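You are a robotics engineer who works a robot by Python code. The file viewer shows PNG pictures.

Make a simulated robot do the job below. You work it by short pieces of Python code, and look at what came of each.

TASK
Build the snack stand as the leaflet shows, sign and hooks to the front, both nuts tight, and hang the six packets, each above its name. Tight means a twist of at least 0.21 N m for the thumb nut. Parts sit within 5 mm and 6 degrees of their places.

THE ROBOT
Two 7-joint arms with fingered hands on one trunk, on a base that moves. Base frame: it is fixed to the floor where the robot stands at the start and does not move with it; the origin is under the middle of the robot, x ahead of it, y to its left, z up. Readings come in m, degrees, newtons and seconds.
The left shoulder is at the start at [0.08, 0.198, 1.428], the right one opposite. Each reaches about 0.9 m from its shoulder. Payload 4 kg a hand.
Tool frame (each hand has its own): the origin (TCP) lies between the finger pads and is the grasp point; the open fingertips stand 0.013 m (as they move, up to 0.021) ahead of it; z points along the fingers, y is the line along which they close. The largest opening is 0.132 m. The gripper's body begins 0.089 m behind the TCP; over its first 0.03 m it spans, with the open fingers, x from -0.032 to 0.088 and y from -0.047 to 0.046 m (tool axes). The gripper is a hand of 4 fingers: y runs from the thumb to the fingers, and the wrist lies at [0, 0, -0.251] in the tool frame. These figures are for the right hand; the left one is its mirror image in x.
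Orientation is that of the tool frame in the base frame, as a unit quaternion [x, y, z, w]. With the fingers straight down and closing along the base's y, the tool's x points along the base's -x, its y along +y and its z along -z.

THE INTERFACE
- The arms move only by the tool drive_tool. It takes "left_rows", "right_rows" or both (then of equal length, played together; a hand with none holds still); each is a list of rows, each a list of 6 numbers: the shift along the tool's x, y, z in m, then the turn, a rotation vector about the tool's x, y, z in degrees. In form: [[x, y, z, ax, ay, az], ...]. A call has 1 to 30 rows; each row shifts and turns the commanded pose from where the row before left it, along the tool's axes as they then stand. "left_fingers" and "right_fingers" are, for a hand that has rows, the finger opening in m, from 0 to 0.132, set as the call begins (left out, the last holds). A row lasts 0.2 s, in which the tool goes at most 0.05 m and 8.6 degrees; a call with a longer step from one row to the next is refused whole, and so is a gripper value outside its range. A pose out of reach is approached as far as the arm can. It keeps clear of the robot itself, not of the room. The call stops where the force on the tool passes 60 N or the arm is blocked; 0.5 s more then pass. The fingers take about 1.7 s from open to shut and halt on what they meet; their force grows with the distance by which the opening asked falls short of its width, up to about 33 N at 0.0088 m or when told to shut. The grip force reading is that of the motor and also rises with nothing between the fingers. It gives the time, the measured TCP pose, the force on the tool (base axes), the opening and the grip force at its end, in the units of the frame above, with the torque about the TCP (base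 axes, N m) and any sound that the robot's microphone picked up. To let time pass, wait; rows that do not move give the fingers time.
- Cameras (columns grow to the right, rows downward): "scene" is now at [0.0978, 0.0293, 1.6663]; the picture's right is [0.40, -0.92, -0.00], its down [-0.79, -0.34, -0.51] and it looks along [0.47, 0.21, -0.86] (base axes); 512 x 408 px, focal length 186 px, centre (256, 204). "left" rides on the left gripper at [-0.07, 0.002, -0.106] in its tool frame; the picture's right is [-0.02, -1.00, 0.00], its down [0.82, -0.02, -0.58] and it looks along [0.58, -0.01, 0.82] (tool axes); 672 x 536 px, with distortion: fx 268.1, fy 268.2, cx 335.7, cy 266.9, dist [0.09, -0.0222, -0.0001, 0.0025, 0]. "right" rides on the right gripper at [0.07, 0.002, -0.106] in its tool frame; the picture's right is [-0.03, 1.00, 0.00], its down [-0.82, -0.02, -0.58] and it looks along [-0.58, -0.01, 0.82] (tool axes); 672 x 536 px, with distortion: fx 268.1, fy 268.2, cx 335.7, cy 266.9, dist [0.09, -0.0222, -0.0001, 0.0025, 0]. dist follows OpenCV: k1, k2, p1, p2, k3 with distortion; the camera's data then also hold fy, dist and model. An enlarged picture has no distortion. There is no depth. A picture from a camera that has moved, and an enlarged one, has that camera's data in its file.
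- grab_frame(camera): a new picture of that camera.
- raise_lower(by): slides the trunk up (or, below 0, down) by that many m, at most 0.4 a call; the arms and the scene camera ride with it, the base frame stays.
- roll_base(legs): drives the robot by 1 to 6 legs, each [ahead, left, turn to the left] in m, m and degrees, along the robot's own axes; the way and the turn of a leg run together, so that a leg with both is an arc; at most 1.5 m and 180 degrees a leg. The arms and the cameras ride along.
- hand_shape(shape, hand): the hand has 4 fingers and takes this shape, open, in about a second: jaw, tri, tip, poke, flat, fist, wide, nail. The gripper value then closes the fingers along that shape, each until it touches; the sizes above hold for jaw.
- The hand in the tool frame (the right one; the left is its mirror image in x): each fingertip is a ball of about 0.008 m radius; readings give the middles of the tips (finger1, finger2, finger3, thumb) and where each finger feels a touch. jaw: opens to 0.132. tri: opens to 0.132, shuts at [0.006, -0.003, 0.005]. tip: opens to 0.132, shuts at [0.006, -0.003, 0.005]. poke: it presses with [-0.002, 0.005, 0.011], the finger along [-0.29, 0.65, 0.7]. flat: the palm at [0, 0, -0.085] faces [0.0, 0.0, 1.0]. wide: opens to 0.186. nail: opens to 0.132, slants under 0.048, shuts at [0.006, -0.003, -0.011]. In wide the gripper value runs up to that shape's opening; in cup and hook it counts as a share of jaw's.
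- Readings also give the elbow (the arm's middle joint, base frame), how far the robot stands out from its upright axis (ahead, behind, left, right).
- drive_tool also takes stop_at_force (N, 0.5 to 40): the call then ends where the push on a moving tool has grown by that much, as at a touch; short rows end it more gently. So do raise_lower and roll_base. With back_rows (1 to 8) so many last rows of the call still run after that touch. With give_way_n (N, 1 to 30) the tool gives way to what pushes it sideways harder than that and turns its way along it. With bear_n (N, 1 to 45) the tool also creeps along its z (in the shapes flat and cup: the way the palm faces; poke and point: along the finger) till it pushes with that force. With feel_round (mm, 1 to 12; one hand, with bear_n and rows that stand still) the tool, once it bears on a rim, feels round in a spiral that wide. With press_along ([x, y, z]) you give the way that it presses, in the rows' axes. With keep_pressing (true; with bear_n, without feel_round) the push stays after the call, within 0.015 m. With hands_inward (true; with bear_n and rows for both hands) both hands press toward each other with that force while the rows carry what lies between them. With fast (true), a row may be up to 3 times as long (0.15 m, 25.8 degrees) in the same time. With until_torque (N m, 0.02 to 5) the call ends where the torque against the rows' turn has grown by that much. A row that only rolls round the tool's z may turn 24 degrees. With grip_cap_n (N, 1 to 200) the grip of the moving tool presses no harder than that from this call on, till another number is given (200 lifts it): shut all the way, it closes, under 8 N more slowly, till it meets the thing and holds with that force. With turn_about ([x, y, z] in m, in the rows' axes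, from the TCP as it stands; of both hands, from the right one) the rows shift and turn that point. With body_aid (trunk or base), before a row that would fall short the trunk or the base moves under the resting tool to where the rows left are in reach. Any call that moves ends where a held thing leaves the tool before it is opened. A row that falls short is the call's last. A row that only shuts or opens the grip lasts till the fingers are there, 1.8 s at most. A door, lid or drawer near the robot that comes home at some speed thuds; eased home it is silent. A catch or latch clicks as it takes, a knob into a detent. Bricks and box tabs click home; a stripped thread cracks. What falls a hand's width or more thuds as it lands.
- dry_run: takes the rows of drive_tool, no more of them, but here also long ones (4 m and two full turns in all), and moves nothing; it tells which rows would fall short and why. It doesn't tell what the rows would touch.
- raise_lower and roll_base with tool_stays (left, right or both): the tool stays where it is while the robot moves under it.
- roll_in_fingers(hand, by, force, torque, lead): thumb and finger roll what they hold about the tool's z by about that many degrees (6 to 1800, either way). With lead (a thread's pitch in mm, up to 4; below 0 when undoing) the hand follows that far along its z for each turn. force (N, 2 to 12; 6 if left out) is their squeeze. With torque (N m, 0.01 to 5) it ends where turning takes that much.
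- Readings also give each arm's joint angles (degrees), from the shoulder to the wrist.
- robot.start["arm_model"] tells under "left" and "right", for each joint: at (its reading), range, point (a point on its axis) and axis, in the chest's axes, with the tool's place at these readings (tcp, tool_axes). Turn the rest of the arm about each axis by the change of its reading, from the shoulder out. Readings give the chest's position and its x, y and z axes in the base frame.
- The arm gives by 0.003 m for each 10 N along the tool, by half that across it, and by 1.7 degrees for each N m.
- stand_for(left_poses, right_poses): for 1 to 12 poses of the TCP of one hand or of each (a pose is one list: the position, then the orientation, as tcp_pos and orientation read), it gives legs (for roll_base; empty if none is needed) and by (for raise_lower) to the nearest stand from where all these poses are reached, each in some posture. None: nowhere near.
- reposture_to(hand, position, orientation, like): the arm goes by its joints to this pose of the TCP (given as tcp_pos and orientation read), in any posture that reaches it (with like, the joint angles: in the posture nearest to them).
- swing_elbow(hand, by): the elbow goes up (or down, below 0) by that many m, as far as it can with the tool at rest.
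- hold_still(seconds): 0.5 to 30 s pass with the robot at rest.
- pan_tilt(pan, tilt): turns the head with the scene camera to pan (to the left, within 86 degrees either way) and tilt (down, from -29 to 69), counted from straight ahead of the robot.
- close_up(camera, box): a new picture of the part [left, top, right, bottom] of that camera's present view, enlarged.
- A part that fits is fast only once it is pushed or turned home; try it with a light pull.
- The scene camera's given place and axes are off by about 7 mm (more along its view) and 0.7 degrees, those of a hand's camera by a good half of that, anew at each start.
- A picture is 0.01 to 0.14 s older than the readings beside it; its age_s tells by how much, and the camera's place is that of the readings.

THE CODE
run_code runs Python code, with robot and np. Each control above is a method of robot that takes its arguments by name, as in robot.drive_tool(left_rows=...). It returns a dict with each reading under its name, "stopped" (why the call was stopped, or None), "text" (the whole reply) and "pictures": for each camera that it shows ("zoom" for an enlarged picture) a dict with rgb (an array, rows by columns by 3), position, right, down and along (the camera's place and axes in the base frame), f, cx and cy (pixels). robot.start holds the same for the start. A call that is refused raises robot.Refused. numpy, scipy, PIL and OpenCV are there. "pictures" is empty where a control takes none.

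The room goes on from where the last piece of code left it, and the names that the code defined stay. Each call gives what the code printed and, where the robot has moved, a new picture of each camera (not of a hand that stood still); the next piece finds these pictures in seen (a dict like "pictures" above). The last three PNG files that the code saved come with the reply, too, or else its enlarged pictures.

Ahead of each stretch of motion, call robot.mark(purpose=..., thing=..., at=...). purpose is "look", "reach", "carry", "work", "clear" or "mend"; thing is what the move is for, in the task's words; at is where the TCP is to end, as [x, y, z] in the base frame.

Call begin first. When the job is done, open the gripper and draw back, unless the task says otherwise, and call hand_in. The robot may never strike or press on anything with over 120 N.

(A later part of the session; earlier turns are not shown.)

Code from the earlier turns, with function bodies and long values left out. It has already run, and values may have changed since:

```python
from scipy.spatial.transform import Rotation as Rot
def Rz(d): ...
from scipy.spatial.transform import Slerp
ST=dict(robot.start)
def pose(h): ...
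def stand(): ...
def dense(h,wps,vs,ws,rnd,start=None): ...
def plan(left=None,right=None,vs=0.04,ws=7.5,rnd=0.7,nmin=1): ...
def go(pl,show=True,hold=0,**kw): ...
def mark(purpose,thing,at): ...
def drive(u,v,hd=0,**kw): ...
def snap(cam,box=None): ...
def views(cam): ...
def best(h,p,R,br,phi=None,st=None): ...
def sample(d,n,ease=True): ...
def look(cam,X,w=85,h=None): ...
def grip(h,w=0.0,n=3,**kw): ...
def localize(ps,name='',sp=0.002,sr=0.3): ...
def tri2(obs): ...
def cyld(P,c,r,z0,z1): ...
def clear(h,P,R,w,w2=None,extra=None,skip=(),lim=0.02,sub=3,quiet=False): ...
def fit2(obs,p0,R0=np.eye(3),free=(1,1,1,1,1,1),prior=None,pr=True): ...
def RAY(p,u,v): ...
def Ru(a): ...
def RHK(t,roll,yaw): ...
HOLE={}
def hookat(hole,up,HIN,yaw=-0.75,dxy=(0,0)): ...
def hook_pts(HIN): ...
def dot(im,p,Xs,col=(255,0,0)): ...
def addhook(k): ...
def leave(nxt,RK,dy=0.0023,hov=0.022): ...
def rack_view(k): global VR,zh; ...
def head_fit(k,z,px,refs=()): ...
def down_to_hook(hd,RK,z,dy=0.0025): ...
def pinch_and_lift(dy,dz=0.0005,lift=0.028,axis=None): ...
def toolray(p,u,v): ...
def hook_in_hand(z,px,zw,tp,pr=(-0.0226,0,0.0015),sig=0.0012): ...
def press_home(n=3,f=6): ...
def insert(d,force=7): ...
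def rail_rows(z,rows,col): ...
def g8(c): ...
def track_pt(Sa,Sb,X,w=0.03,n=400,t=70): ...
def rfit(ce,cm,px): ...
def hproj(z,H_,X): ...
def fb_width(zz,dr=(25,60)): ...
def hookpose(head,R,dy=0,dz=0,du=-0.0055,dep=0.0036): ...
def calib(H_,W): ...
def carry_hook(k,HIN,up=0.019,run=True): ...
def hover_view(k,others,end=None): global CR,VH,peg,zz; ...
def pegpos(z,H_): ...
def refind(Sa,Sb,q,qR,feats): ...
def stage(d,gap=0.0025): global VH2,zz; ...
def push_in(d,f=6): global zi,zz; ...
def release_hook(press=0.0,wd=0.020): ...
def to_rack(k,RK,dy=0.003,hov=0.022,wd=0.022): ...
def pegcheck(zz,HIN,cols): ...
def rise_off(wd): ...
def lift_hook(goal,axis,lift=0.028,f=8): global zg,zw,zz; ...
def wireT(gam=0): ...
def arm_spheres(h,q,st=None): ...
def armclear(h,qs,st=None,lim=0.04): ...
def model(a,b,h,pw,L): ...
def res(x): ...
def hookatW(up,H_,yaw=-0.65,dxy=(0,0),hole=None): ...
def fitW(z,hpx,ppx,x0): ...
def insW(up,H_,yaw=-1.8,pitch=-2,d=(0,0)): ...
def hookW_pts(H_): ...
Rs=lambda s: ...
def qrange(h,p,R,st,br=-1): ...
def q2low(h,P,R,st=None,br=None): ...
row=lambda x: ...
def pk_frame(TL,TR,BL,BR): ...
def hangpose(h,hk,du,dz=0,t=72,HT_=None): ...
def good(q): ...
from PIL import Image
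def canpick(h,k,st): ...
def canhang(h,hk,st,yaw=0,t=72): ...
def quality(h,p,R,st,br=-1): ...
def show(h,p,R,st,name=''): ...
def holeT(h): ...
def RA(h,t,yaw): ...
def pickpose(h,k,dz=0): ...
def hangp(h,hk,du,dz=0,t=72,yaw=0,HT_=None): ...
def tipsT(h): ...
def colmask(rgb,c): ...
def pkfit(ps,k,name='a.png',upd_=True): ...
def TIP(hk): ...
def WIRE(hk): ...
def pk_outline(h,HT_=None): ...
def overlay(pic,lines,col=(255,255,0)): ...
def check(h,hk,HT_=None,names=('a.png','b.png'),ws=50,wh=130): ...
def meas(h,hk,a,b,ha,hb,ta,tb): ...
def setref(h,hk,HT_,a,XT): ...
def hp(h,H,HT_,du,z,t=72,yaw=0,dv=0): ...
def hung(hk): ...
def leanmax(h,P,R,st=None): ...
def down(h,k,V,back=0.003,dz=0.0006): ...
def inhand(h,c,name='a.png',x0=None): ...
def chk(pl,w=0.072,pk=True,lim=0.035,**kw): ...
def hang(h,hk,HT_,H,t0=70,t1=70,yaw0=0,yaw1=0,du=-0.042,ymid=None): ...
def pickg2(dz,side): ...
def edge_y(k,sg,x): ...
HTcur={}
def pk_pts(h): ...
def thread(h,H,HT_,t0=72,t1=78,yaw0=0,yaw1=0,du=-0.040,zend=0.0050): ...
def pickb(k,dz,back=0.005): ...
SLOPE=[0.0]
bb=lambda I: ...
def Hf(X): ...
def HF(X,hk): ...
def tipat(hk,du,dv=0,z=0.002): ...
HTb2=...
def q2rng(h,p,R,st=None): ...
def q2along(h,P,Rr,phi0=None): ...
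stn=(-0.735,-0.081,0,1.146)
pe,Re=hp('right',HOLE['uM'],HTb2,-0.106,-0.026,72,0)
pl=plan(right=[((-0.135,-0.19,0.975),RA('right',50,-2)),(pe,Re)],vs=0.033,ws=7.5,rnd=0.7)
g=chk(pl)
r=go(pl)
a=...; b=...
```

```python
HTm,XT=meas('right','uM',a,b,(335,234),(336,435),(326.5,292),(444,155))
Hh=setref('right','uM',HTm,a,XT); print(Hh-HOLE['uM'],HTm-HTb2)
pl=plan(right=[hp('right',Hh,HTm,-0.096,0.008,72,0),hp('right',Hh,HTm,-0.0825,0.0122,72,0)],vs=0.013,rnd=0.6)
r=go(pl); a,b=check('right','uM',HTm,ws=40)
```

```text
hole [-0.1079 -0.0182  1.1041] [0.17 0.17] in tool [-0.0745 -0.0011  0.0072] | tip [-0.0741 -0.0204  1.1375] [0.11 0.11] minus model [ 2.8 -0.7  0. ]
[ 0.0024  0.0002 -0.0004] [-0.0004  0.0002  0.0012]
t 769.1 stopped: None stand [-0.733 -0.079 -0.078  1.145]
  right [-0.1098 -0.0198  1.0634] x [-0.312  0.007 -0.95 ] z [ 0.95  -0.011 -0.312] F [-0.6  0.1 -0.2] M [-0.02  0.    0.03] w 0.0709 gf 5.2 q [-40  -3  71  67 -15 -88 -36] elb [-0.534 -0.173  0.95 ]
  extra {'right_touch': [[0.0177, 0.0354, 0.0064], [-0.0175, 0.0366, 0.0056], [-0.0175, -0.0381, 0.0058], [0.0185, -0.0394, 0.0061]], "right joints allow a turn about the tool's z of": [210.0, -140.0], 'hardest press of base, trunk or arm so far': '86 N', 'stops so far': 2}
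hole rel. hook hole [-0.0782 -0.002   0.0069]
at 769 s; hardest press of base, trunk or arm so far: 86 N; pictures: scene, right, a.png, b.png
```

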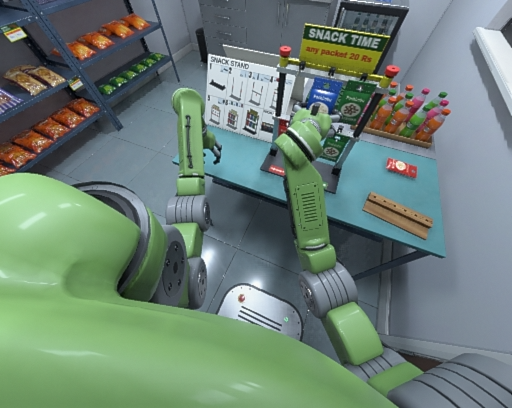

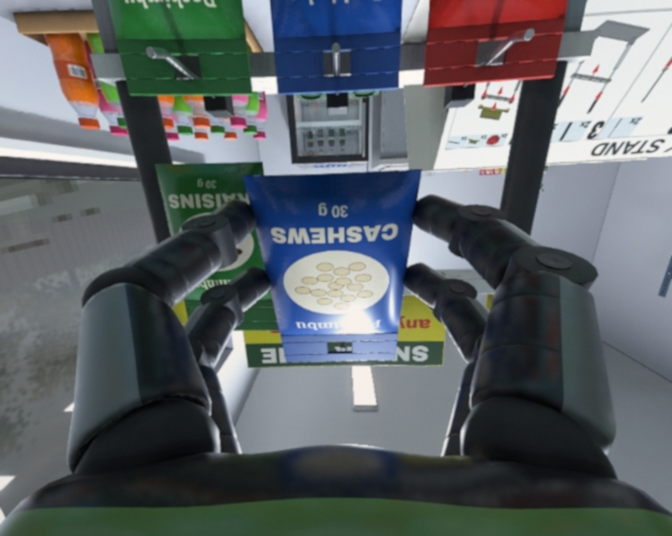

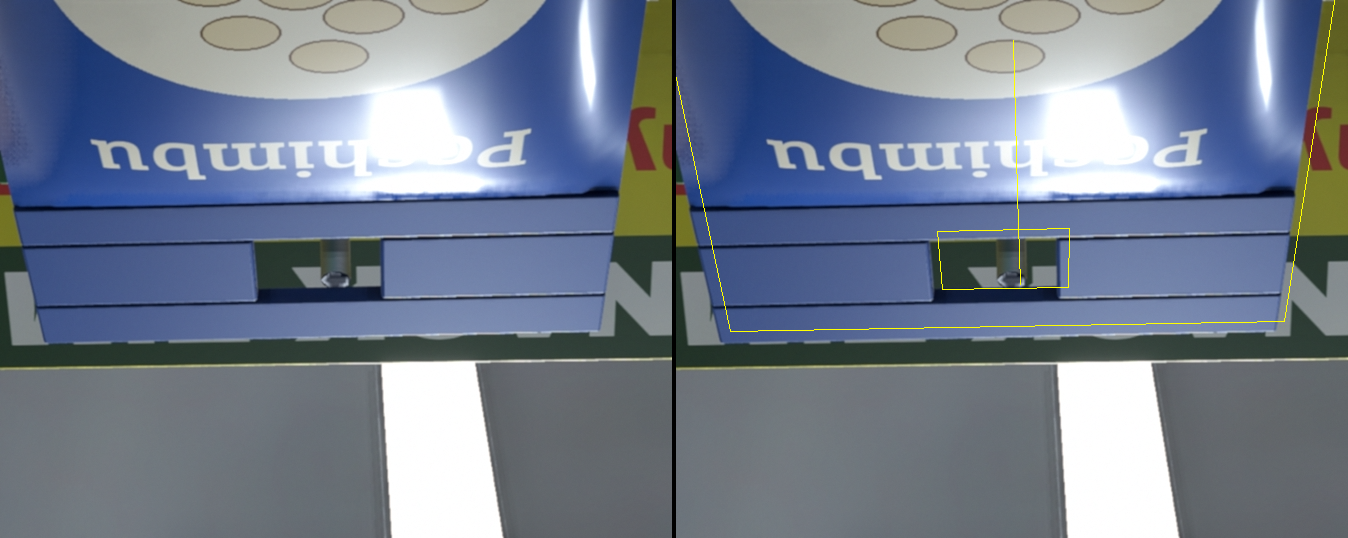

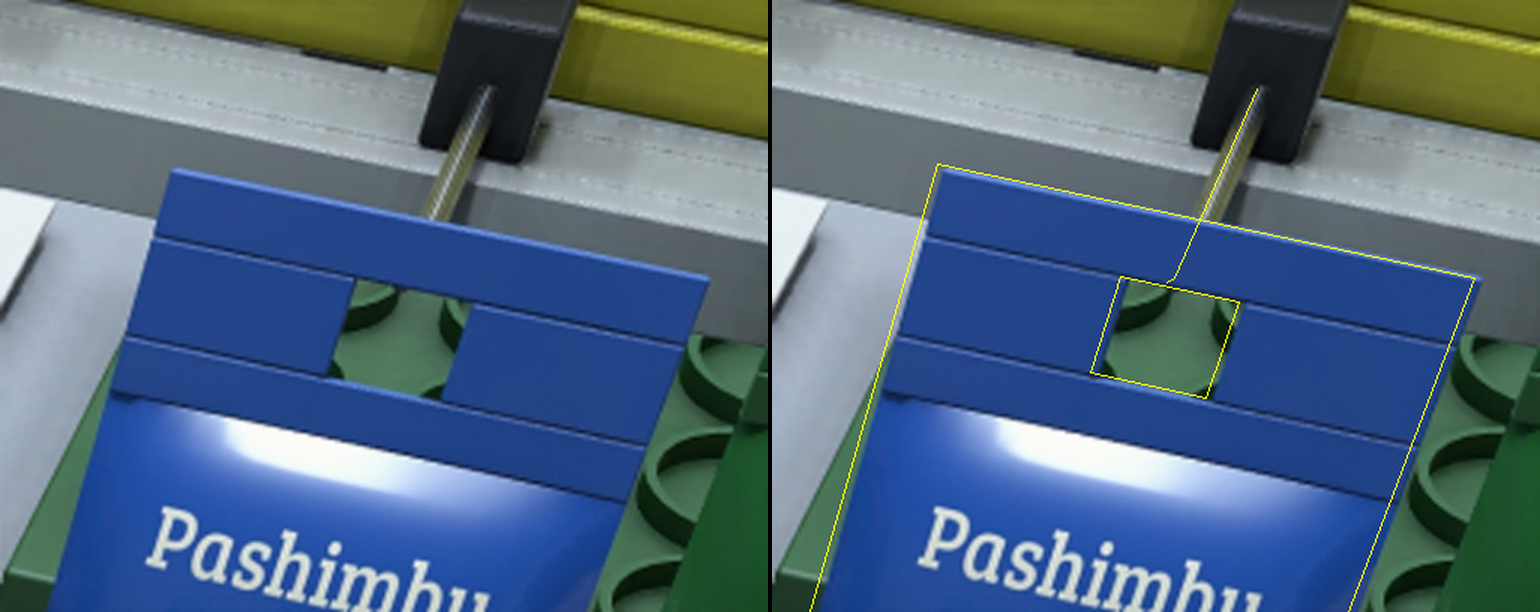

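```python
def hole_now(h,H,HT_): p,R=pose(h); return Rz(0.65)@(p+R@HT_-H)
def step(h,H,HT_,du,z,t,yaw=0,n=2,mid=None):
    p,R=pose(h); pe,Re=hp(h,H,HT_,du,z,t,yaw,dv=SLOPE[0]*max(0,du+0.0755)); e=hole_now(h,H,HT_)
    s=np.linspace(0,1,n+1); Rr=Slerp([0,1],Rot.from_matrix([R,Re]))(s).as_matrix(); X0,X1=p+R@HT_,pe+Re@HT_
    P=np.array([X0+(X1-X0)*[k,min(1,1.5*k),min(1,(mid or 1)*k)]-r@HT_ for k,r in zip(s,Rr)])
    r=go({h:(P,Rr)},show=False,stop_at_force=3); e=hole_now(h,H,HT_); tc=r.get(h+'_touch') or [None]*4
    print('to',(du,z),'->',np.round(e,4),r['stopped'],'touches',sum(x is not None for x in tc),'w',ST[h+'_grip_width'])
    return r['stopped'] is None and all(x is not None for x in tc),e
print(hole_now('right',Hh,HTm))
g,e=step('right',Hh,HTm,-0.0812,0.0125,72)
a,b=check('right','uM',HTm,ws=40)
```

```text
[-0.0806 -0.0022  0.0073]
to (-0.0812, 0.0125) -> [-0.0808 -0.0004  0.0132] None touches 4 w 0.0709
hole rel. hook hole [-0.0784 -0.0002  0.0128]
at 770 s; hardest press of base, trunk or arm so far: 86 N; pictures: scene, right, a.png, b.png
```

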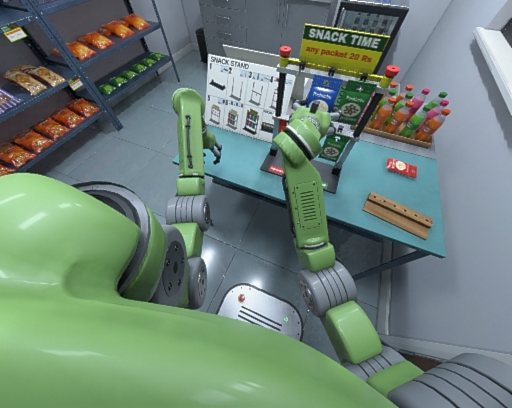

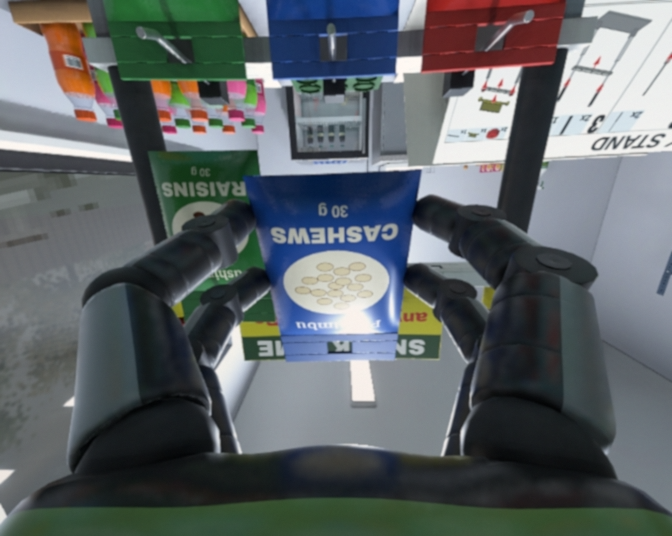

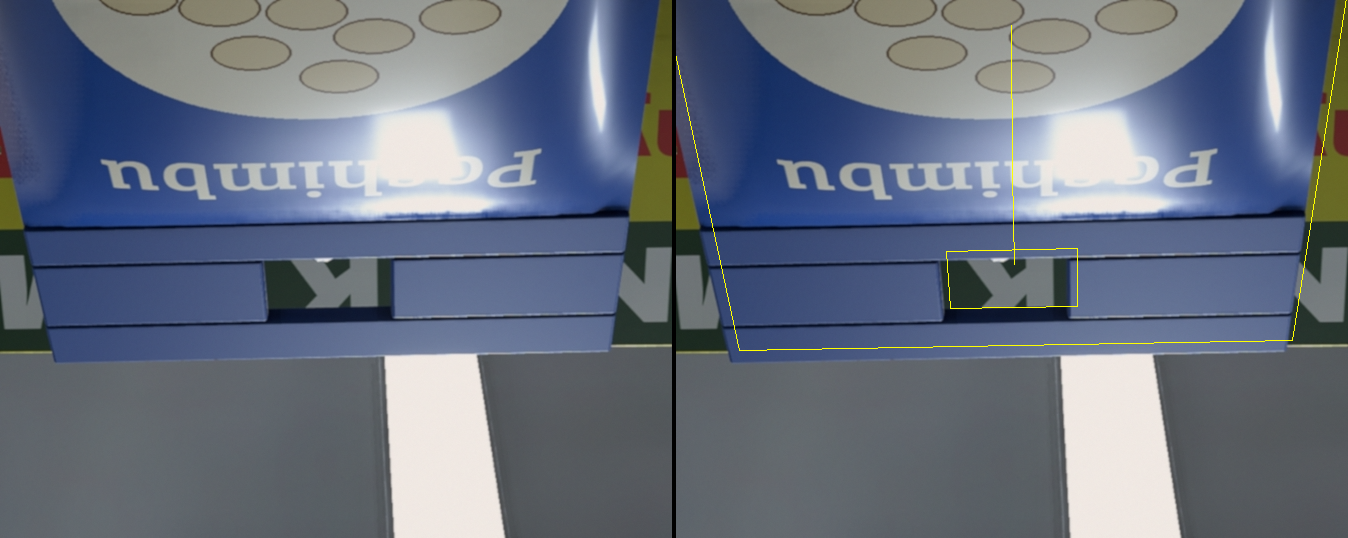

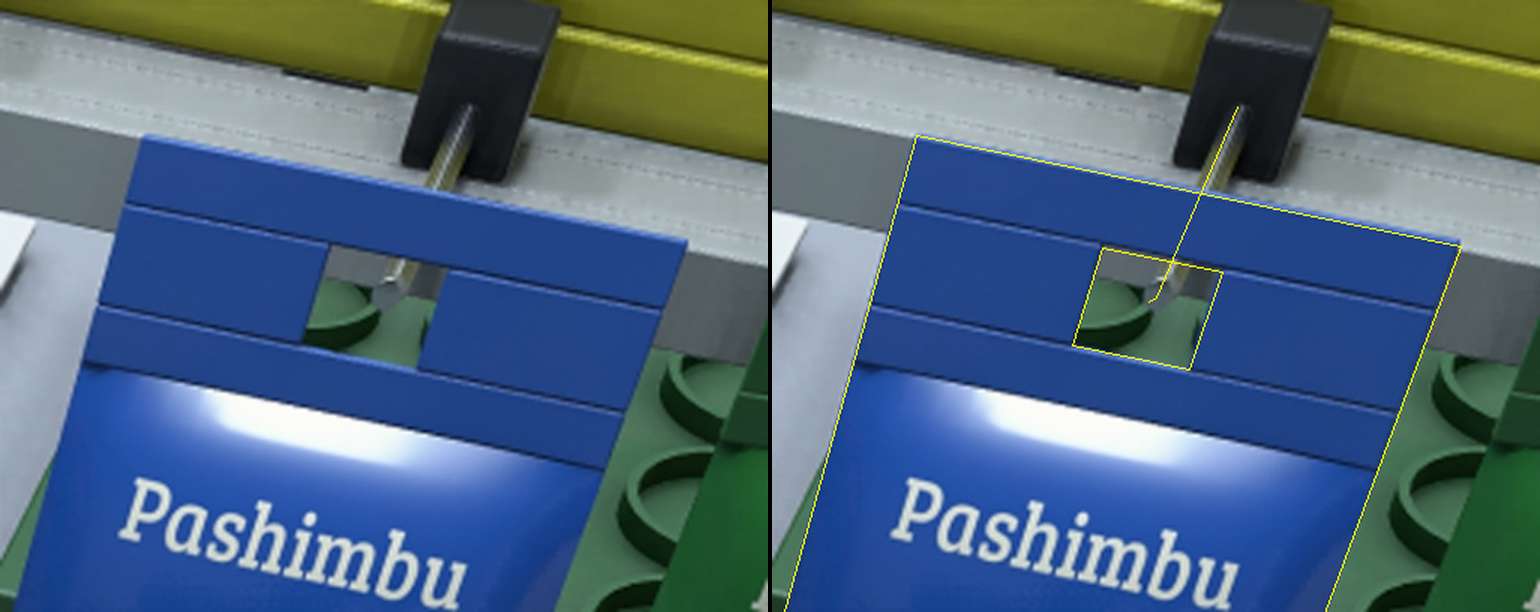

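```python
HTm,XT=meas('right','uM',a,b,(330,290),(374,305),(324,255),(387,294))
Hh=setref('right','uM',HTm,a,XT); print(hole_now('right',Hh,HTm))
SLOPE=[0.0]
for du,z,t,yw,n in((-0.0685,0.0095,72,0,2),(-0.056,0.0068,73,-1,2),(-0.040,0.0052,74,-2.5,3)):
    g,e=step('right',Hh,HTm,du,z,t,yw,n)
    if not g or abs(e[2]-z)>0.003: break
a,b=check('right','uM',HTm,ws=70,wh=260)
```

```text
hole [-0.0808 -0.0201  1.1388] [0.55 0.55] in tool [-0.0751 -0.0004  0.0075] | tip [-0.0747 -0.021   1.1376] [0.49 0.49] minus model [ 2.3 -1.4  0.1]
[-0.0807  0.0008  0.0134]
to (-0.0685, 0.0095) -> [-0.0677 -0.003   0.0081] None touches 4 w 0.0709
to (-0.056, 0.0068) -> [-0.0583  0.0029  0.0083] None touches 4 w 0.0709
to (-0.04, 0.0052) -> [-0.0395  0.0011  0.0046] None touches 4 w 0.0709
hole rel. hook hole [-0.0367  0.0008  0.0046]
at 773 s; hardest press of base, trunk or arm so far: 86 N; pictures: scene, right, a.png, b.png
```

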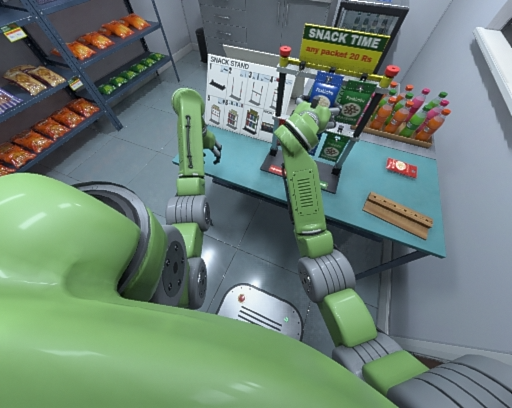

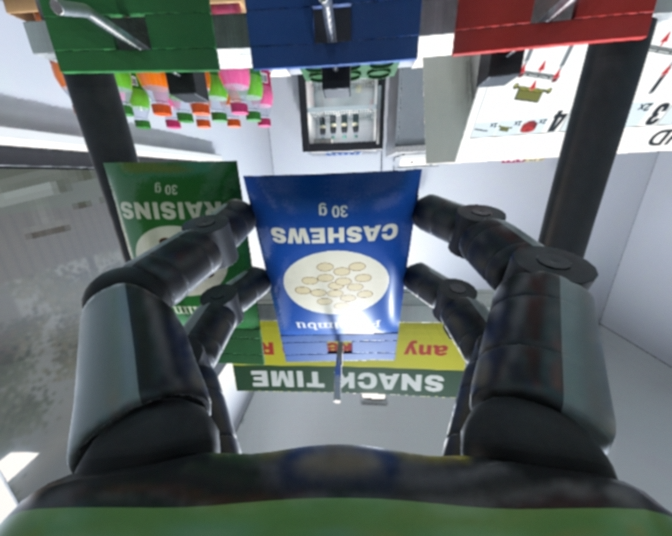

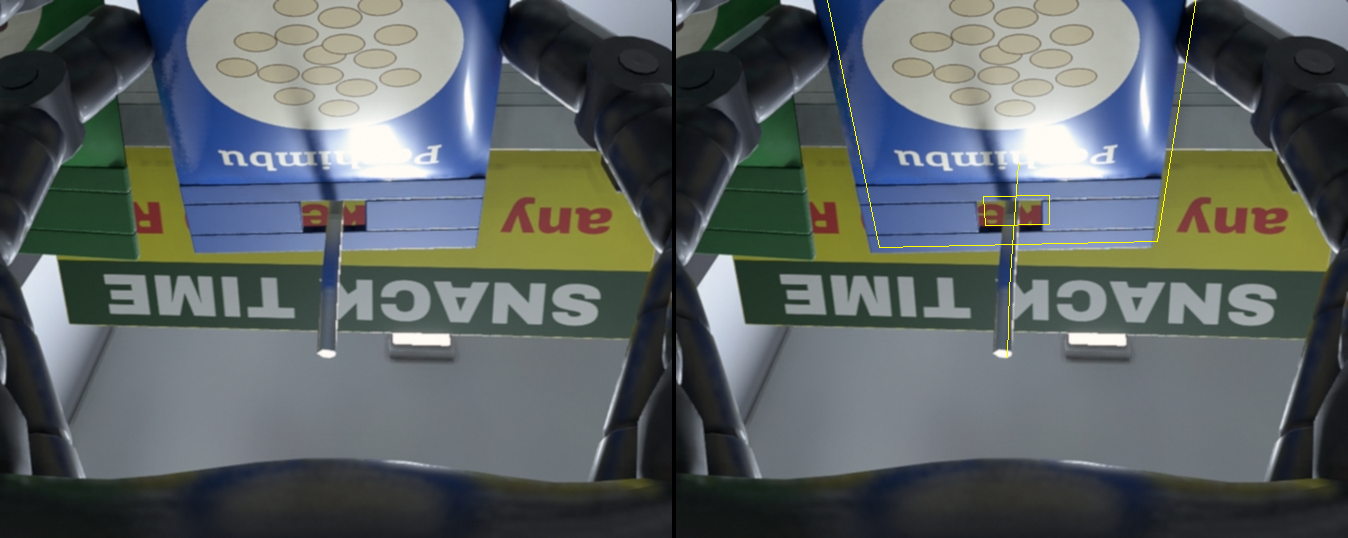

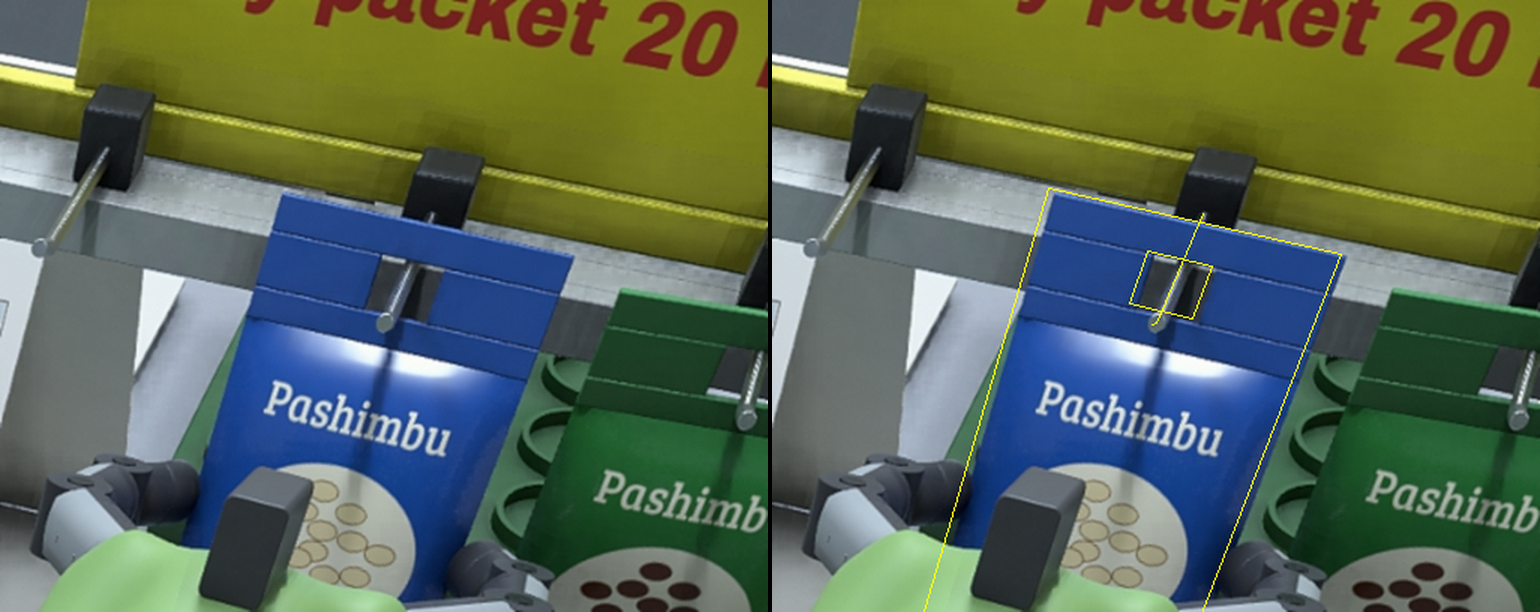

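```python
p,R=pose('right'); mark('clear','cashews packet',p+[-0.045,-0.01,0])
r=grip('right',0.085,n=3); hung('uM')
Image.fromarray(snap('scene',[280,66,390,154])['rgb']).resize((1024,816),Image.LANCZOS).save('a.png')
def trunkok(h,P,Rr,st=None):
    Q=[q2rng(h,p_,R_,st) for p_,R_ in zip(P,Rr)]
    if any(q is None for q in Q): print('  unreachable rows',[i for i,q in enumerate(Q) if q is None]); return False
    Q=[(q[0],q[1][0]) for q in Q]; bad=[q for q in Q if q[1]<np.interp(q[0],[-30,-15,-5,10,30],[-50,-34,-27,-22,-18])]
    print('  q1,lowest q2',Q,'BAD' if bad else 'fine',bad); return not bad
S1=(-0.535,-0.12,0,1.146); d_=np.r_[np.array(S1[:2])-stand()[:2],0]
p,R=pose('right'); pr,Rr2=pickb('R2',0.075); pr=pr-d_
pl=plan(right=[(p+[-0.045,0,0.0],R),((-0.125,-0.20,1.0),RA('right',48,-15)),((-0.075,-0.34,0.89),RA('right',18,-55)),(pr,Rr2)],vs=0.04,rnd=0.6)
g=chk(pl,w=0.094,pk=False) and trunkok('right',*pl['right']); print(g,pr)
clear('right',[pr,pr+d_],[Rr2,Rr2],0.094,lim=0.08); pl_,Rl_=pose('left'); clear('left',[pl_,pl_+d_],[Rl_,Rl_],0.032,lim=0.08)
armclear('left',[np.array(ST['left_joint angles'])],S1,lim=0.1); armclear('right',[best('right',pr+d_,Rr2,-1,st=S1)],S1,lim=0.1)
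```

```text
t 774.7 stopped: None stand [-0.733 -0.079 -0.078  1.145]
  right [-0.0662 -0.0171  1.0598] x [-0.274  0.018 -0.961] z [ 0.96  -0.059 -0.275] F [-0.1 -0.4  0.6] M [-0.01  0.02  0.03] w 0.083 gf 0.0 q [-38   6  65  60 -20 -81 -34] elb [-0.512 -0.162  0.962]
  extra {'left_mean force': [-0.03, 0.0, 0.07], 'right_mean force': [0.12, 0.03, -0.29], "right joints allow a turn about the tool's z of": [200.0, -140.0], 'hardest press of base, trunk or arm so far': '86 N', 'stops so far': 2}
right 20 rows
  clearance: pkuR -0mm@0.0 [-18 -55   5]; pkuM 9mm@0.0 [-18 -55   5]; wirelR 33mm@5.7 [18 55  5]
  lean 0.000, q1 -40..9, least |q6| 73, least margin 23
  arm clearance: 
  q1,lowest q2 [(-38, -3), (-40, -8), (-40, -14), (-37, -15), (-33, -14), (-28, -17), (-23, -17), (-19, -14), (-16, -7), (-13, -3), (-10, 2), (-7, 8), (-4, 16), (-1, 24), (1, 30), (2, 35), (4, 39), (6, 44), (7, 49), (9, 53), (9, 54)] fine []
True [-0.049 -0.375  0.84 ]
  clearance: table 76mm@0.0 [18 55  5]; rack 69mm@0.0 [ 18 -55   5]; rackbar 53mm@0.0 [ 18 -55   5]
  clearance: table 72mm@0.3 [-18 -24   5]; urail 78mm@1.0 [   0    0 -251]; leaflet 42mm@1.0 [ 18  49 -42]
  arm clearance: urail 92mm@0; leaflet 92mm@0; postL 98mm@0
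  arm clearance:
at 776 s; hardest press of base, trunk or arm so far: 86 N; pictures: scene, right, a.png
```

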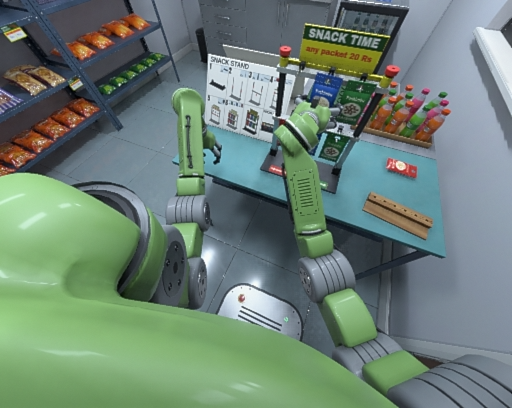

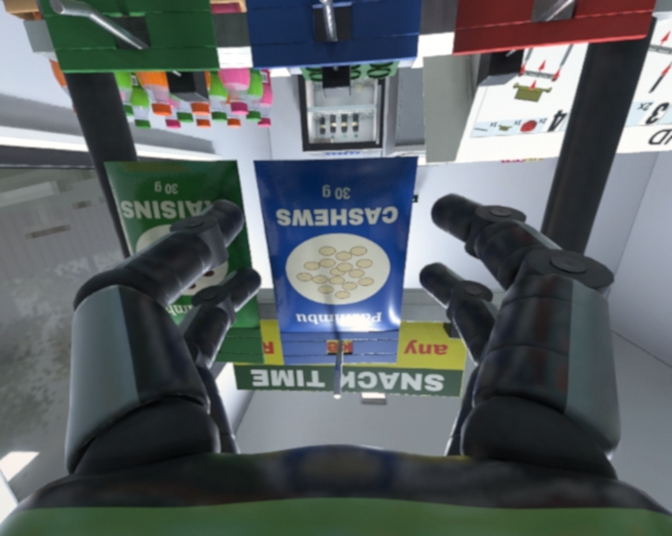

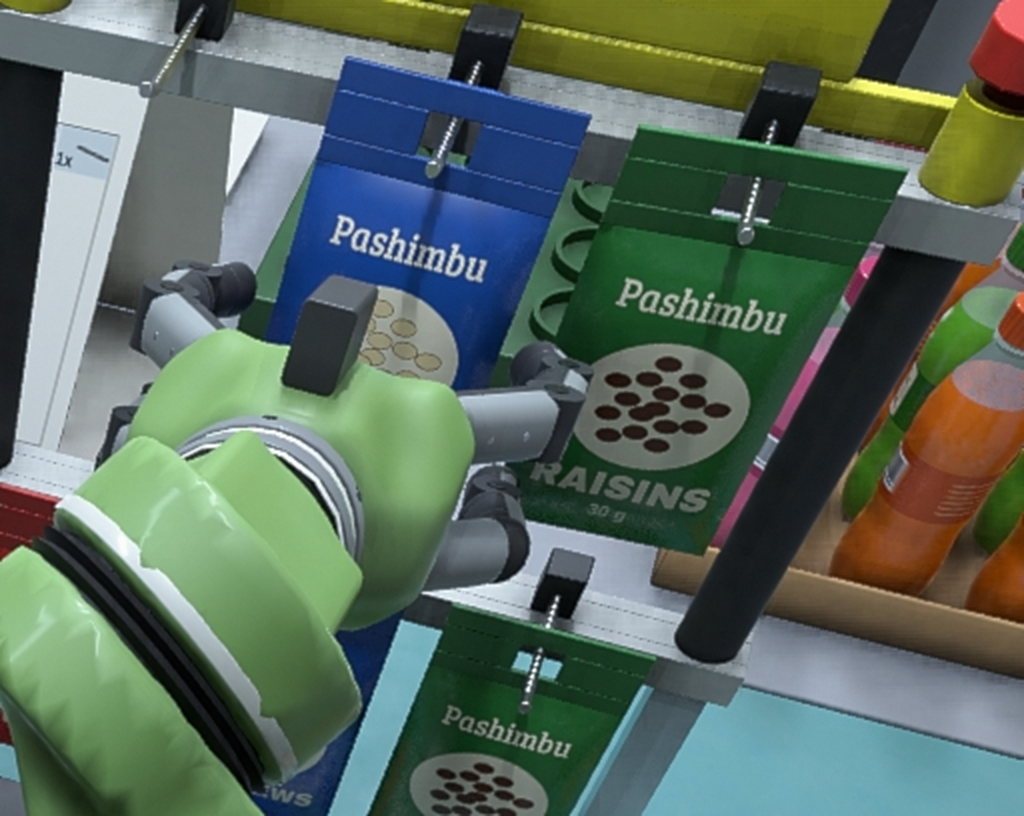

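```python
mark('reach','peanuts packet',pickb('R2',0)[0]); r=go(pl)
if not r['stopped']:
    r=drive(S1[0],S1[1],0)
    V36=localize(views('right'),'V36'); pkfit(V36,'R2','a.png'); print(np.round(pickb('R2',0)[0]-pose('right')[0],4))
```

```text
t 780.9 stopped: None stand [-0.731 -0.08  -0.078  1.142]
  right [-0.0443 -0.3766  0.8407] x [ 0.064  0.998 -0.003] z [ 0.005 -0.004 -1.   ] F [-1.  -0.5  0.2] M [ 0.01  0.04 -0.02] w 0.083 gf 0.1 q [   9   56   34    8   42 -121   36] elb [-0.353 -0.323  1.087]
  extra {"right joints allow a turn about the tool's z of": [130.0, -220.0], 'hardest press of base, trunk or arm so far': '86 N', 'stops so far': 2}
t 783.5 stopped: None stand [-0.527 -0.12  -0.235  1.141]
  left [0.0043 0.2947 0.8413] x [0.915 0.364 0.173] z [ 0.162  0.06  -0.985] F [-0.8  0.2 -0.2] M [ 0.02 -0.03 -0.03] w 0.0317 gf 0.1 q [  26    2   73   46   58 -144  -37] elb [-0.288  0.158  0.964]
  right [ 0.1618 -0.4181  0.84  ] x [ 0.07   0.998 -0.002] z [ 0.004 -0.002 -1.   ] F [-0.6 -0.9  0. ] M [0.01 0.01 0.  ] w 0.083 gf 0.0 q [   9   56   34    8   42 -121   36] elb [-0.147 -0.369  1.083]
  extra {'hardest press of base, trunk or arm so far': '86 N', 'stops so far': 2}
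localize right 91 of 94 [ 0.74  0.35 -0.86 -0.04 -0.01 -0.02]
R2 hole [ 0.1424 -0.4901  0.7605] heading -94.3 score 0.76 change mm [-0.9  0.7  0. ]
[-0.0138  0.0027 -0.075 ]
at 783 s; hardest press of base, trunk or arm so far: 86 N; pictures: scene, right, left, a.png
```

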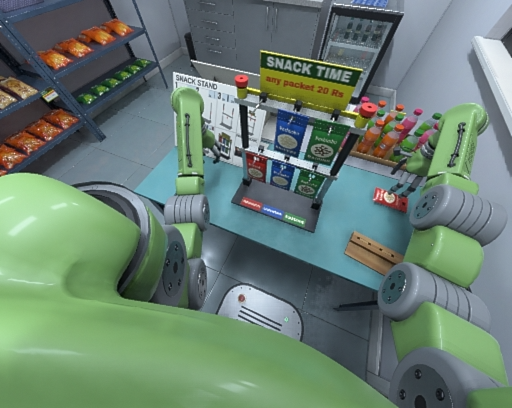

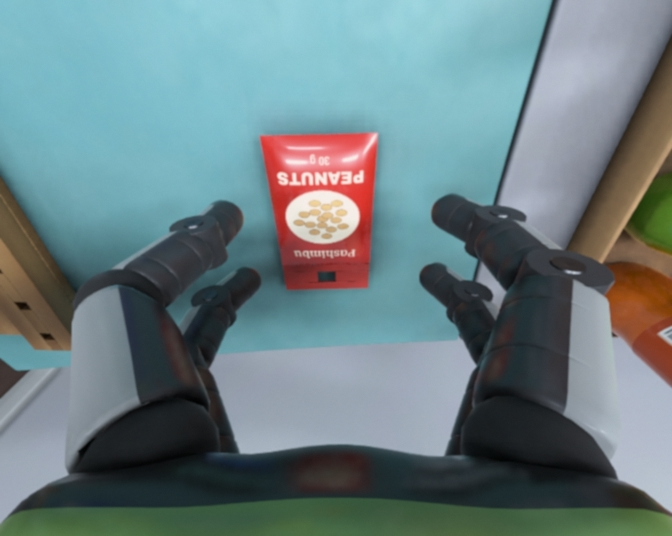

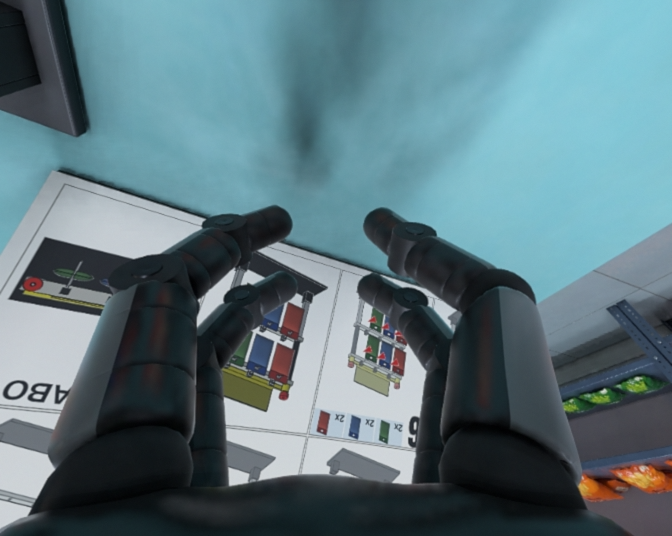

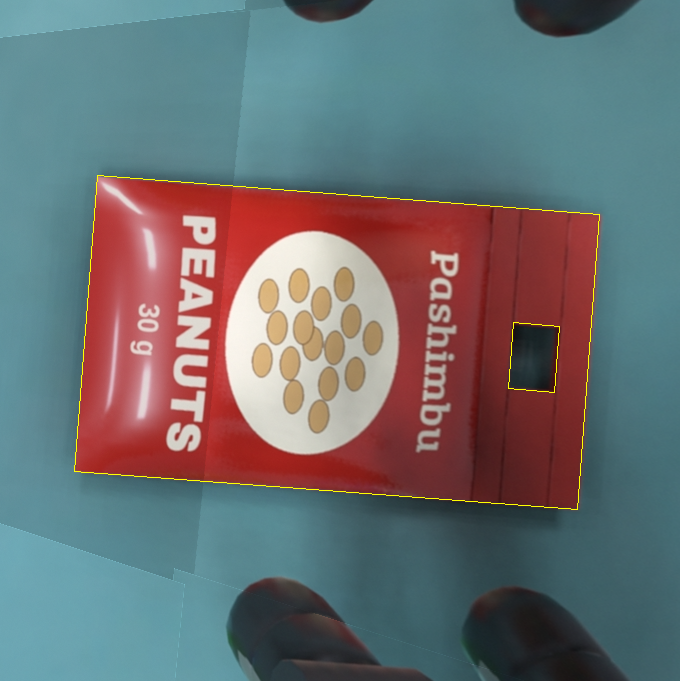

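```python
pb,Rb=pickb('R2',0.024)
pl=plan(right=[(pb+[0,0,0.012],Rb),(pb,Rb)],vs=0.018,rnd=0.6); r=go(pl,right_fingers=0.096)
V37=views('right'); pkfit(V37,'R2','a.png')
r=go({'right':down('right','R2',V37,back=0.005,dz=0.0009)},stop_at_force=4)
if abs(pose('right')[0][2]-0.7652)<0.0025:
    r=grip('right',0.0,n=5,grip_cap_n=5); HTr2,RPr2=inhand('right','R','b.png'); HTcur['right']=HTr2
```

```text
t 784.7 stopped: None stand [-0.526 -0.12  -0.235  1.141]
  right [ 0.1456 -0.4141  0.7882] x [ 0.076  0.997 -0.001] z [ 0.001 -0.002 -1.   ] F [1.  0.2 0. ] M [-0.02 -0.03 -0.01] w 0.0923 gf 0.1 q [   9   47   37   11   39 -117   35] elb [-0.159 -0.363  1.047]
  extra {"right joints allow a turn about the tool's z of": [140.0, -210.0], 'hardest press of base, trunk or arm so far': '86 N', 'stops so far': 2}
R2 hole [ 0.1416 -0.4901  0.7605] heading -94.3 score 0.70 change mm [-0.8  0.   0. ]
t 786.2 stopped: None stand [-0.526 -0.119 -0.235  1.138]
  right [ 0.1489 -0.415   0.7667] x [ 0.076  0.997 -0.001] z [ 0.001 -0.002 -1.   ] F [-0.2  0.1  0. ] M [ 0.02  0.02 -0.02] w 0.0923 gf 0.1 q [   9   48   33   14   38 -116   34] elb [-0.155 -0.365  1.029]
  extra {"right joints allow a turn about the tool's z of": [140.0, -210.0], 'hardest press of base, trunk or arm so far': '86 N', 'stops so far': 2}
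t 788.4 stopped: None stand [-0.526 -0.119 -0.235  1.138]
  right [ 0.1477 -0.4156  0.7652] x [ 0.076  0.997 -0.001] z [ 0.001 -0.002 -1.   ] F [0.  0.6 0.3] M [0. 0. 0.] w 0.0711 gf 4.7 q [   9   47   33   14   39 -116   34] elb [-0.16  -0.364  1.028]
  extra {'left_mean force': [0.01, 0.09, -0.01], 'right_mean force': [0.18, 0.0, 0.1], 'right_touch': [[0.0186, 0.0351, 0.0062], [-0.019, 0.0368, 0.0049], [-0.0183, -0.0372, 0.0058], [0.0191, -0.0386, 0.0057]], "right joints allow a turn about the tool's z of": [140.0, -210.0], 'hardest press of base, trunk or arm so far': '86 N', 'stops so far': 2}
right hole in tool [-0.0731  0.0017  0.0064] rot [-0.2 -0.1 -2.4] n 89 med res 0.24 px
at 788 s; hardest press of base, trunk or arm so far: 86 N; pictures: scene, right, a.png, b.png
```

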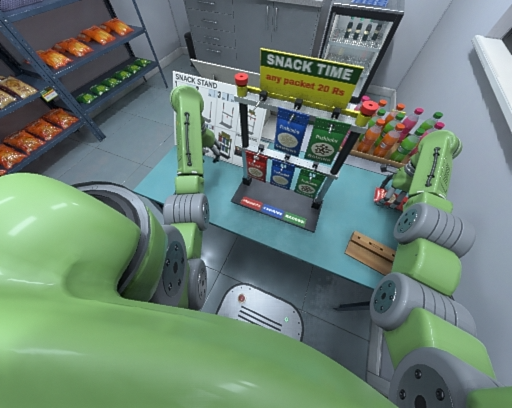

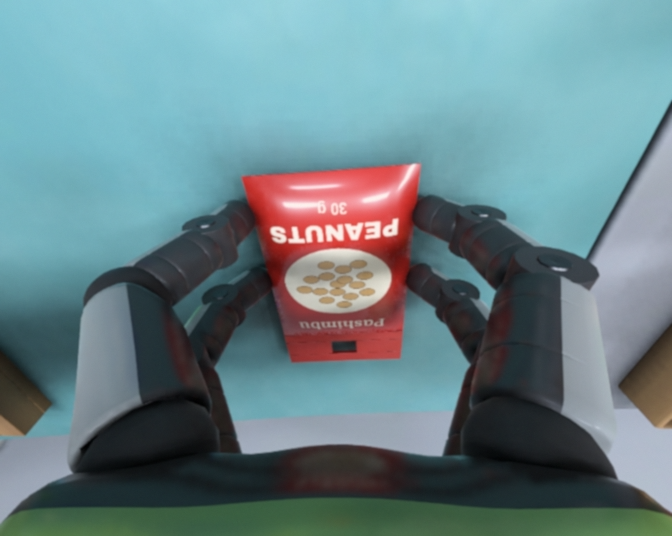

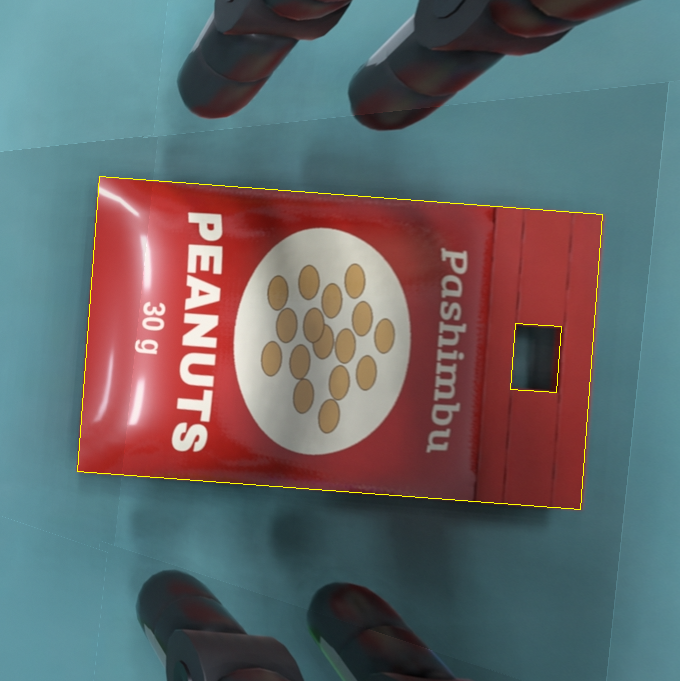

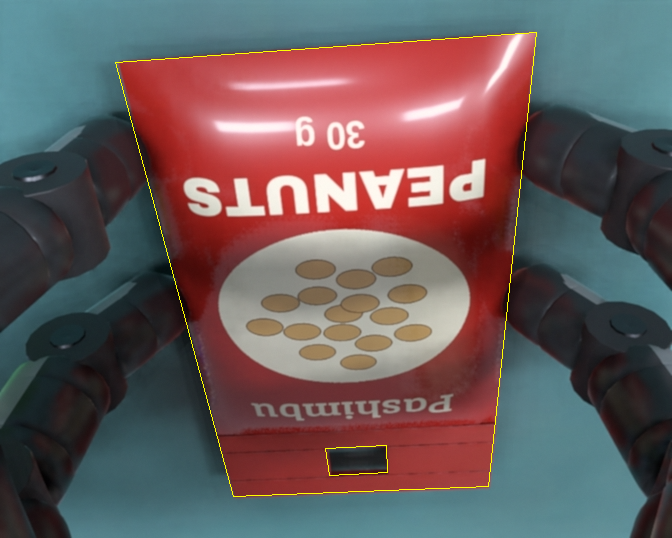

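```python
RPc=[RPr2]
def hp(h,H,HT_,du,z,t=72,yaw=0,dv=0):
    R=RA(h,t,-0.65+yaw)@RPc[0].T; return (H+Rz(-0.65)@np.array([du,dv,z])-R@HT_,R)
S3=(-0.75,-0.01,0,1.14); d_=np.r_[np.array(S3[:2])-stand()[:2],0]
p,R=pose('right'); pu,Ru_=np.array([0.13,-0.42,0.85]),RA('right',8,-62)
pl=plan(right=[(p+[0,0,0.025],R),(pu,Ru_)],vs=0.022,rnd=0.6)
g=chk(pl) and trunkok('right',*pl['right']); print(g)
clear('right',[pu,pu+d_],[Ru_,Ru_],0.072,extra=pk_pts('right'),lim=0.08,sub=12)
pe,Re=hp('right',HOLE['uL'],HTr2,-0.104,-0.027,72,0)
WP=[((-0.13,-0.20,0.93),RA('right',35,-28)),((-0.15,-0.05,1.0),RA('right',58,-8)),(pe,Re)]
d=dense('right',WP,0.036,7.5,0.7,start=(pu+d_,Ru_)); P,Rr=sample(d,int(d[0]+2.3)); print(len(P))
clear('right',P,Rr,0.072,extra=pk_pts('right'),lim=0.04); trunkok('right',P,Rr,S3); leanmax('right',P,Rr,S3)
```

```text
right 7 rows
  clearance: table -2mm@0.0 [ 22 -20   6]
  lean 0.000, q1 7..9, least |q6| 113, least margin 24
  arm clearance: 
  q1,lowest q2 [(9, 48), (9, 48), (9, 47), (8, 44), (8, 41), (7, 38), (7, 36), (7, 35)] fine []
True
  clearance: rackbar 58mm@0.8 [ 22 -20   6]; lrail 62mm@0.7 [  72   15 -118]; postR 71mm@0.7 [  72   15 -118]; urail 62mm@0.8 [   0    0 -251]; rack 73mm@0.8 [ 22 -20   6]; ringR 71mm@0.8 [   0    0 -251]; nutR 77mm@0.8 [   0    0 -251]; pklR 80mm@0.9 [  72   15 -118]; pkuR 80mm@1.0 [   0    0 -251]
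17
  clearance: pklR 17mm@7.7 [-71  38   6]; wirelR 16mm@8.3 [-40  38   6]; lrail 36mm@6.7 [-86  38   6]; postR 37mm@7.0 [-86  38   6]; pkuR 8mm@8.3 [-86  38   6]; pkuM 28mm@10.3 [-86  38   6]; wireuL 30mm@16.0 [-86   2   6]
  q1,lowest q2 [(7, 35), (6, 30), (3, 22), (0, 15), (-3, 8), (-6, 1), (-9, -4), (-12, -10), (-17, -13), (-21, -17), (-25, -16), (-29, -18), (-33, -22), (-37, -18), (-40, -17), (-42, -13), (-43, -14)] fine []
  lean 0.000, q1 -43..7, least |q6| 76, least margin 25
at 788 s; hardest press of base, trunk or arm so far: 86 N; pictures: scene
```

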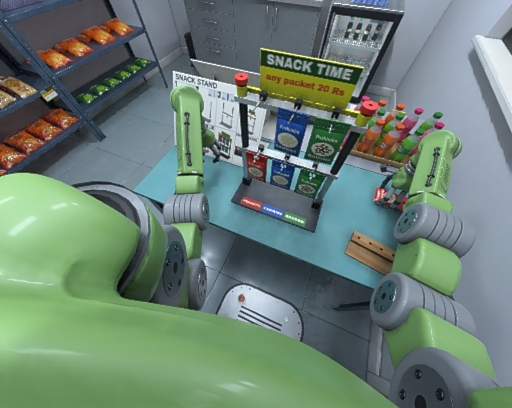

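```python
mark('carry','peanuts packet',hp('right',HOLE['uL'],HTr2,-0.040,0.005,74)[0]); r=go(pl)
if not r['stopped']:
    r=drive(S3[0],S3[1],0)
    WP=[((-0.155,-0.21,0.925),RA('right',33,-30)),((-0.168,-0.05,0.995),RA('right',58,-8)),(pe,Re)]
    pl=plan(right=WP,vs=0.033,ws=7.5,rnd=0.7); g=chk(pl,lim=0.04) and trunkok('right',*pl['right']); print(g)
```

```text
t 790.2 stopped: None stand [-0.526 -0.119 -0.235  1.138]
  right [ 0.1296 -0.4207  0.8513] x [-0.466  0.874 -0.138] z [ 0.063 -0.123 -0.99 ] F [-0.4  0.2 -0.5] M [-0.03  0.01 -0.01] w 0.0712 gf 5.4 q [   7   36   54   20   42 -133   11] elb [-0.186 -0.349  1.034]
  extra {'right_touch': [[0.0178, 0.0354, 0.0063], [-0.0194, 0.0373, 0.0046], [-0.0183, -0.037, 0.006], [0.0181, -0.0393, 0.0056]], "right joints allow a turn about the tool's z of": [160.0, -200.0], 'hardest press of base, trunk or arm so far': '86 N', 'stops so far': 2}
t 792.5 stopped: None stand [-0.749 -0.009 -0.491  1.138]
  left [-0.2156  0.4023  0.8398] x [0.917 0.36  0.171] z [ 0.161  0.057 -0.985] F [-0.8 -0.3  0.1] M [ 0.01  0.02 -0.01] w 0.0317 gf 0.0 q [  26    2   75   44   58 -143  -38] elb [-0.512  0.263  0.965]
  right [-0.0952 -0.3132  0.8537] x [-0.462  0.876 -0.137] z [ 0.064 -0.122 -0.991] F [0.1 0.4 0.2] M [-0.04 -0.   -0.01] w 0.0712 gf 4.8 q [   7   36   53   20   42 -132   12] elb [-0.41  -0.243  1.032]
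  extra {'right_touch': [[0.018, 0.0355, 0.0053], [-0.0182, 0.037, 0.005], [-0.0187, -0.037, 0.0056], [0.019, -0.0396, 0.0058]], 'hardest press of base, trunk or arm so far': '86 N', 'stops so far': 2}
right 17 rows
  clearance: pklR 34mm@7.7 [-86  38   6]; pkuR 30mm@8.3 [-86  38   6]; wirelR 31mm@8.7 [-55  38   6]; wireuL 30mm@17.0 [-86   2   6]
  lean 0.000, q1 -44..7, least |q6| 76, least margin 22
  arm clearance: 
  q1,lowest q2 [(7, 35), (6, 30), (3, 21), (0, 12), (-3, 3), (-6, -5), (-9, -11), (-13, -14), (-17, -15), (-21, -19), (-26, -21), (-30, -23), (-33, -22), (-36, -24), (-39, -19), (-41, -18), (-43, -13), (-44, -14)] fine []
True
at 792 s; hardest press of base, trunk or arm so far: 86 N; pictures: scene, right, left
```

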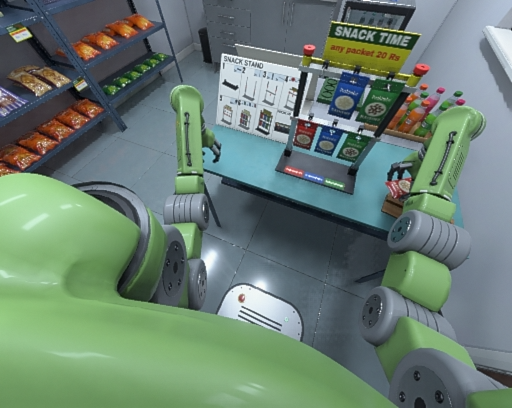

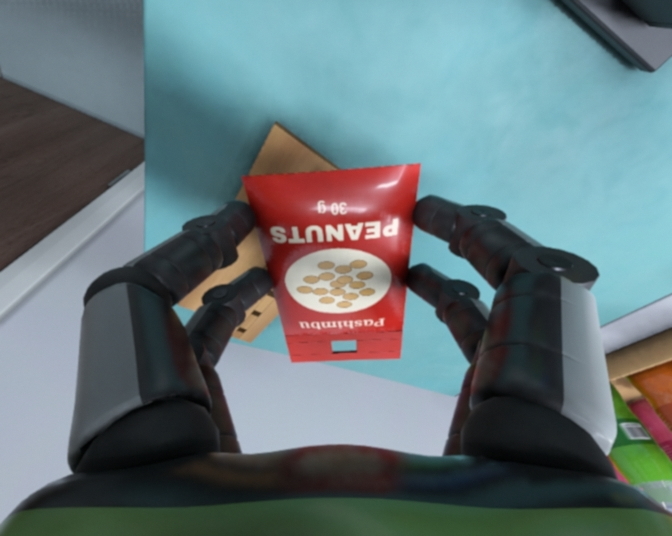

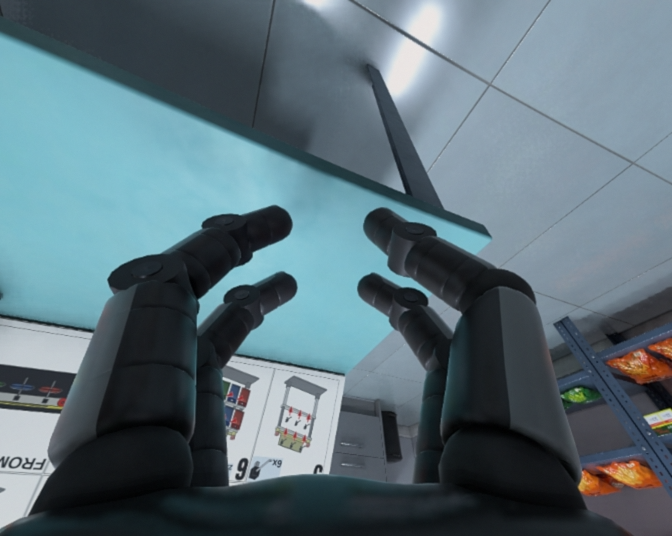

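```python
r=go(pl)
if not r['stopped']:
    a,b=check('right','uL',HTr2,ws=50)
    c=look('scene',HOLE['uM']+[-0.04,0,0.0],w=50); bb(Image.fromarray(c['rgb'])).save('c.png')
```

```text
t 797.0 stopped: None stand [-0.749 -0.008 -0.497  1.138]
  right [-0.1297  0.0692  1.0273] x [-0.31   0.045 -0.95 ] z [ 0.95  -0.017 -0.311] F [ 0.9  0.1 -0.6] M [ 0.03  0.03 -0.02] w 0.0712 gf 5.0 q [-43   1  61  72 -18 -88 -31] elb [-0.553 -0.095  0.922]
  extra {'right_touch': [[0.0177, 0.0358, 0.0056], [-0.0187, 0.0377, 0.0065], [-0.018, -0.0369, 0.0056], [0.0188, -0.0395, 0.0052]], "right joints allow a turn about the tool's z of": [200.0, -140.0], 'hardest press of base, trunk or arm so far': '86 N', 'stops so far': 2}
hole rel. hook hole [-0.1006 -0.0011 -0.0302]
at 797 s; hardest press of base, trunk or arm so far: 86 N; pictures: scene, right, a.png, b.png, c.png
```

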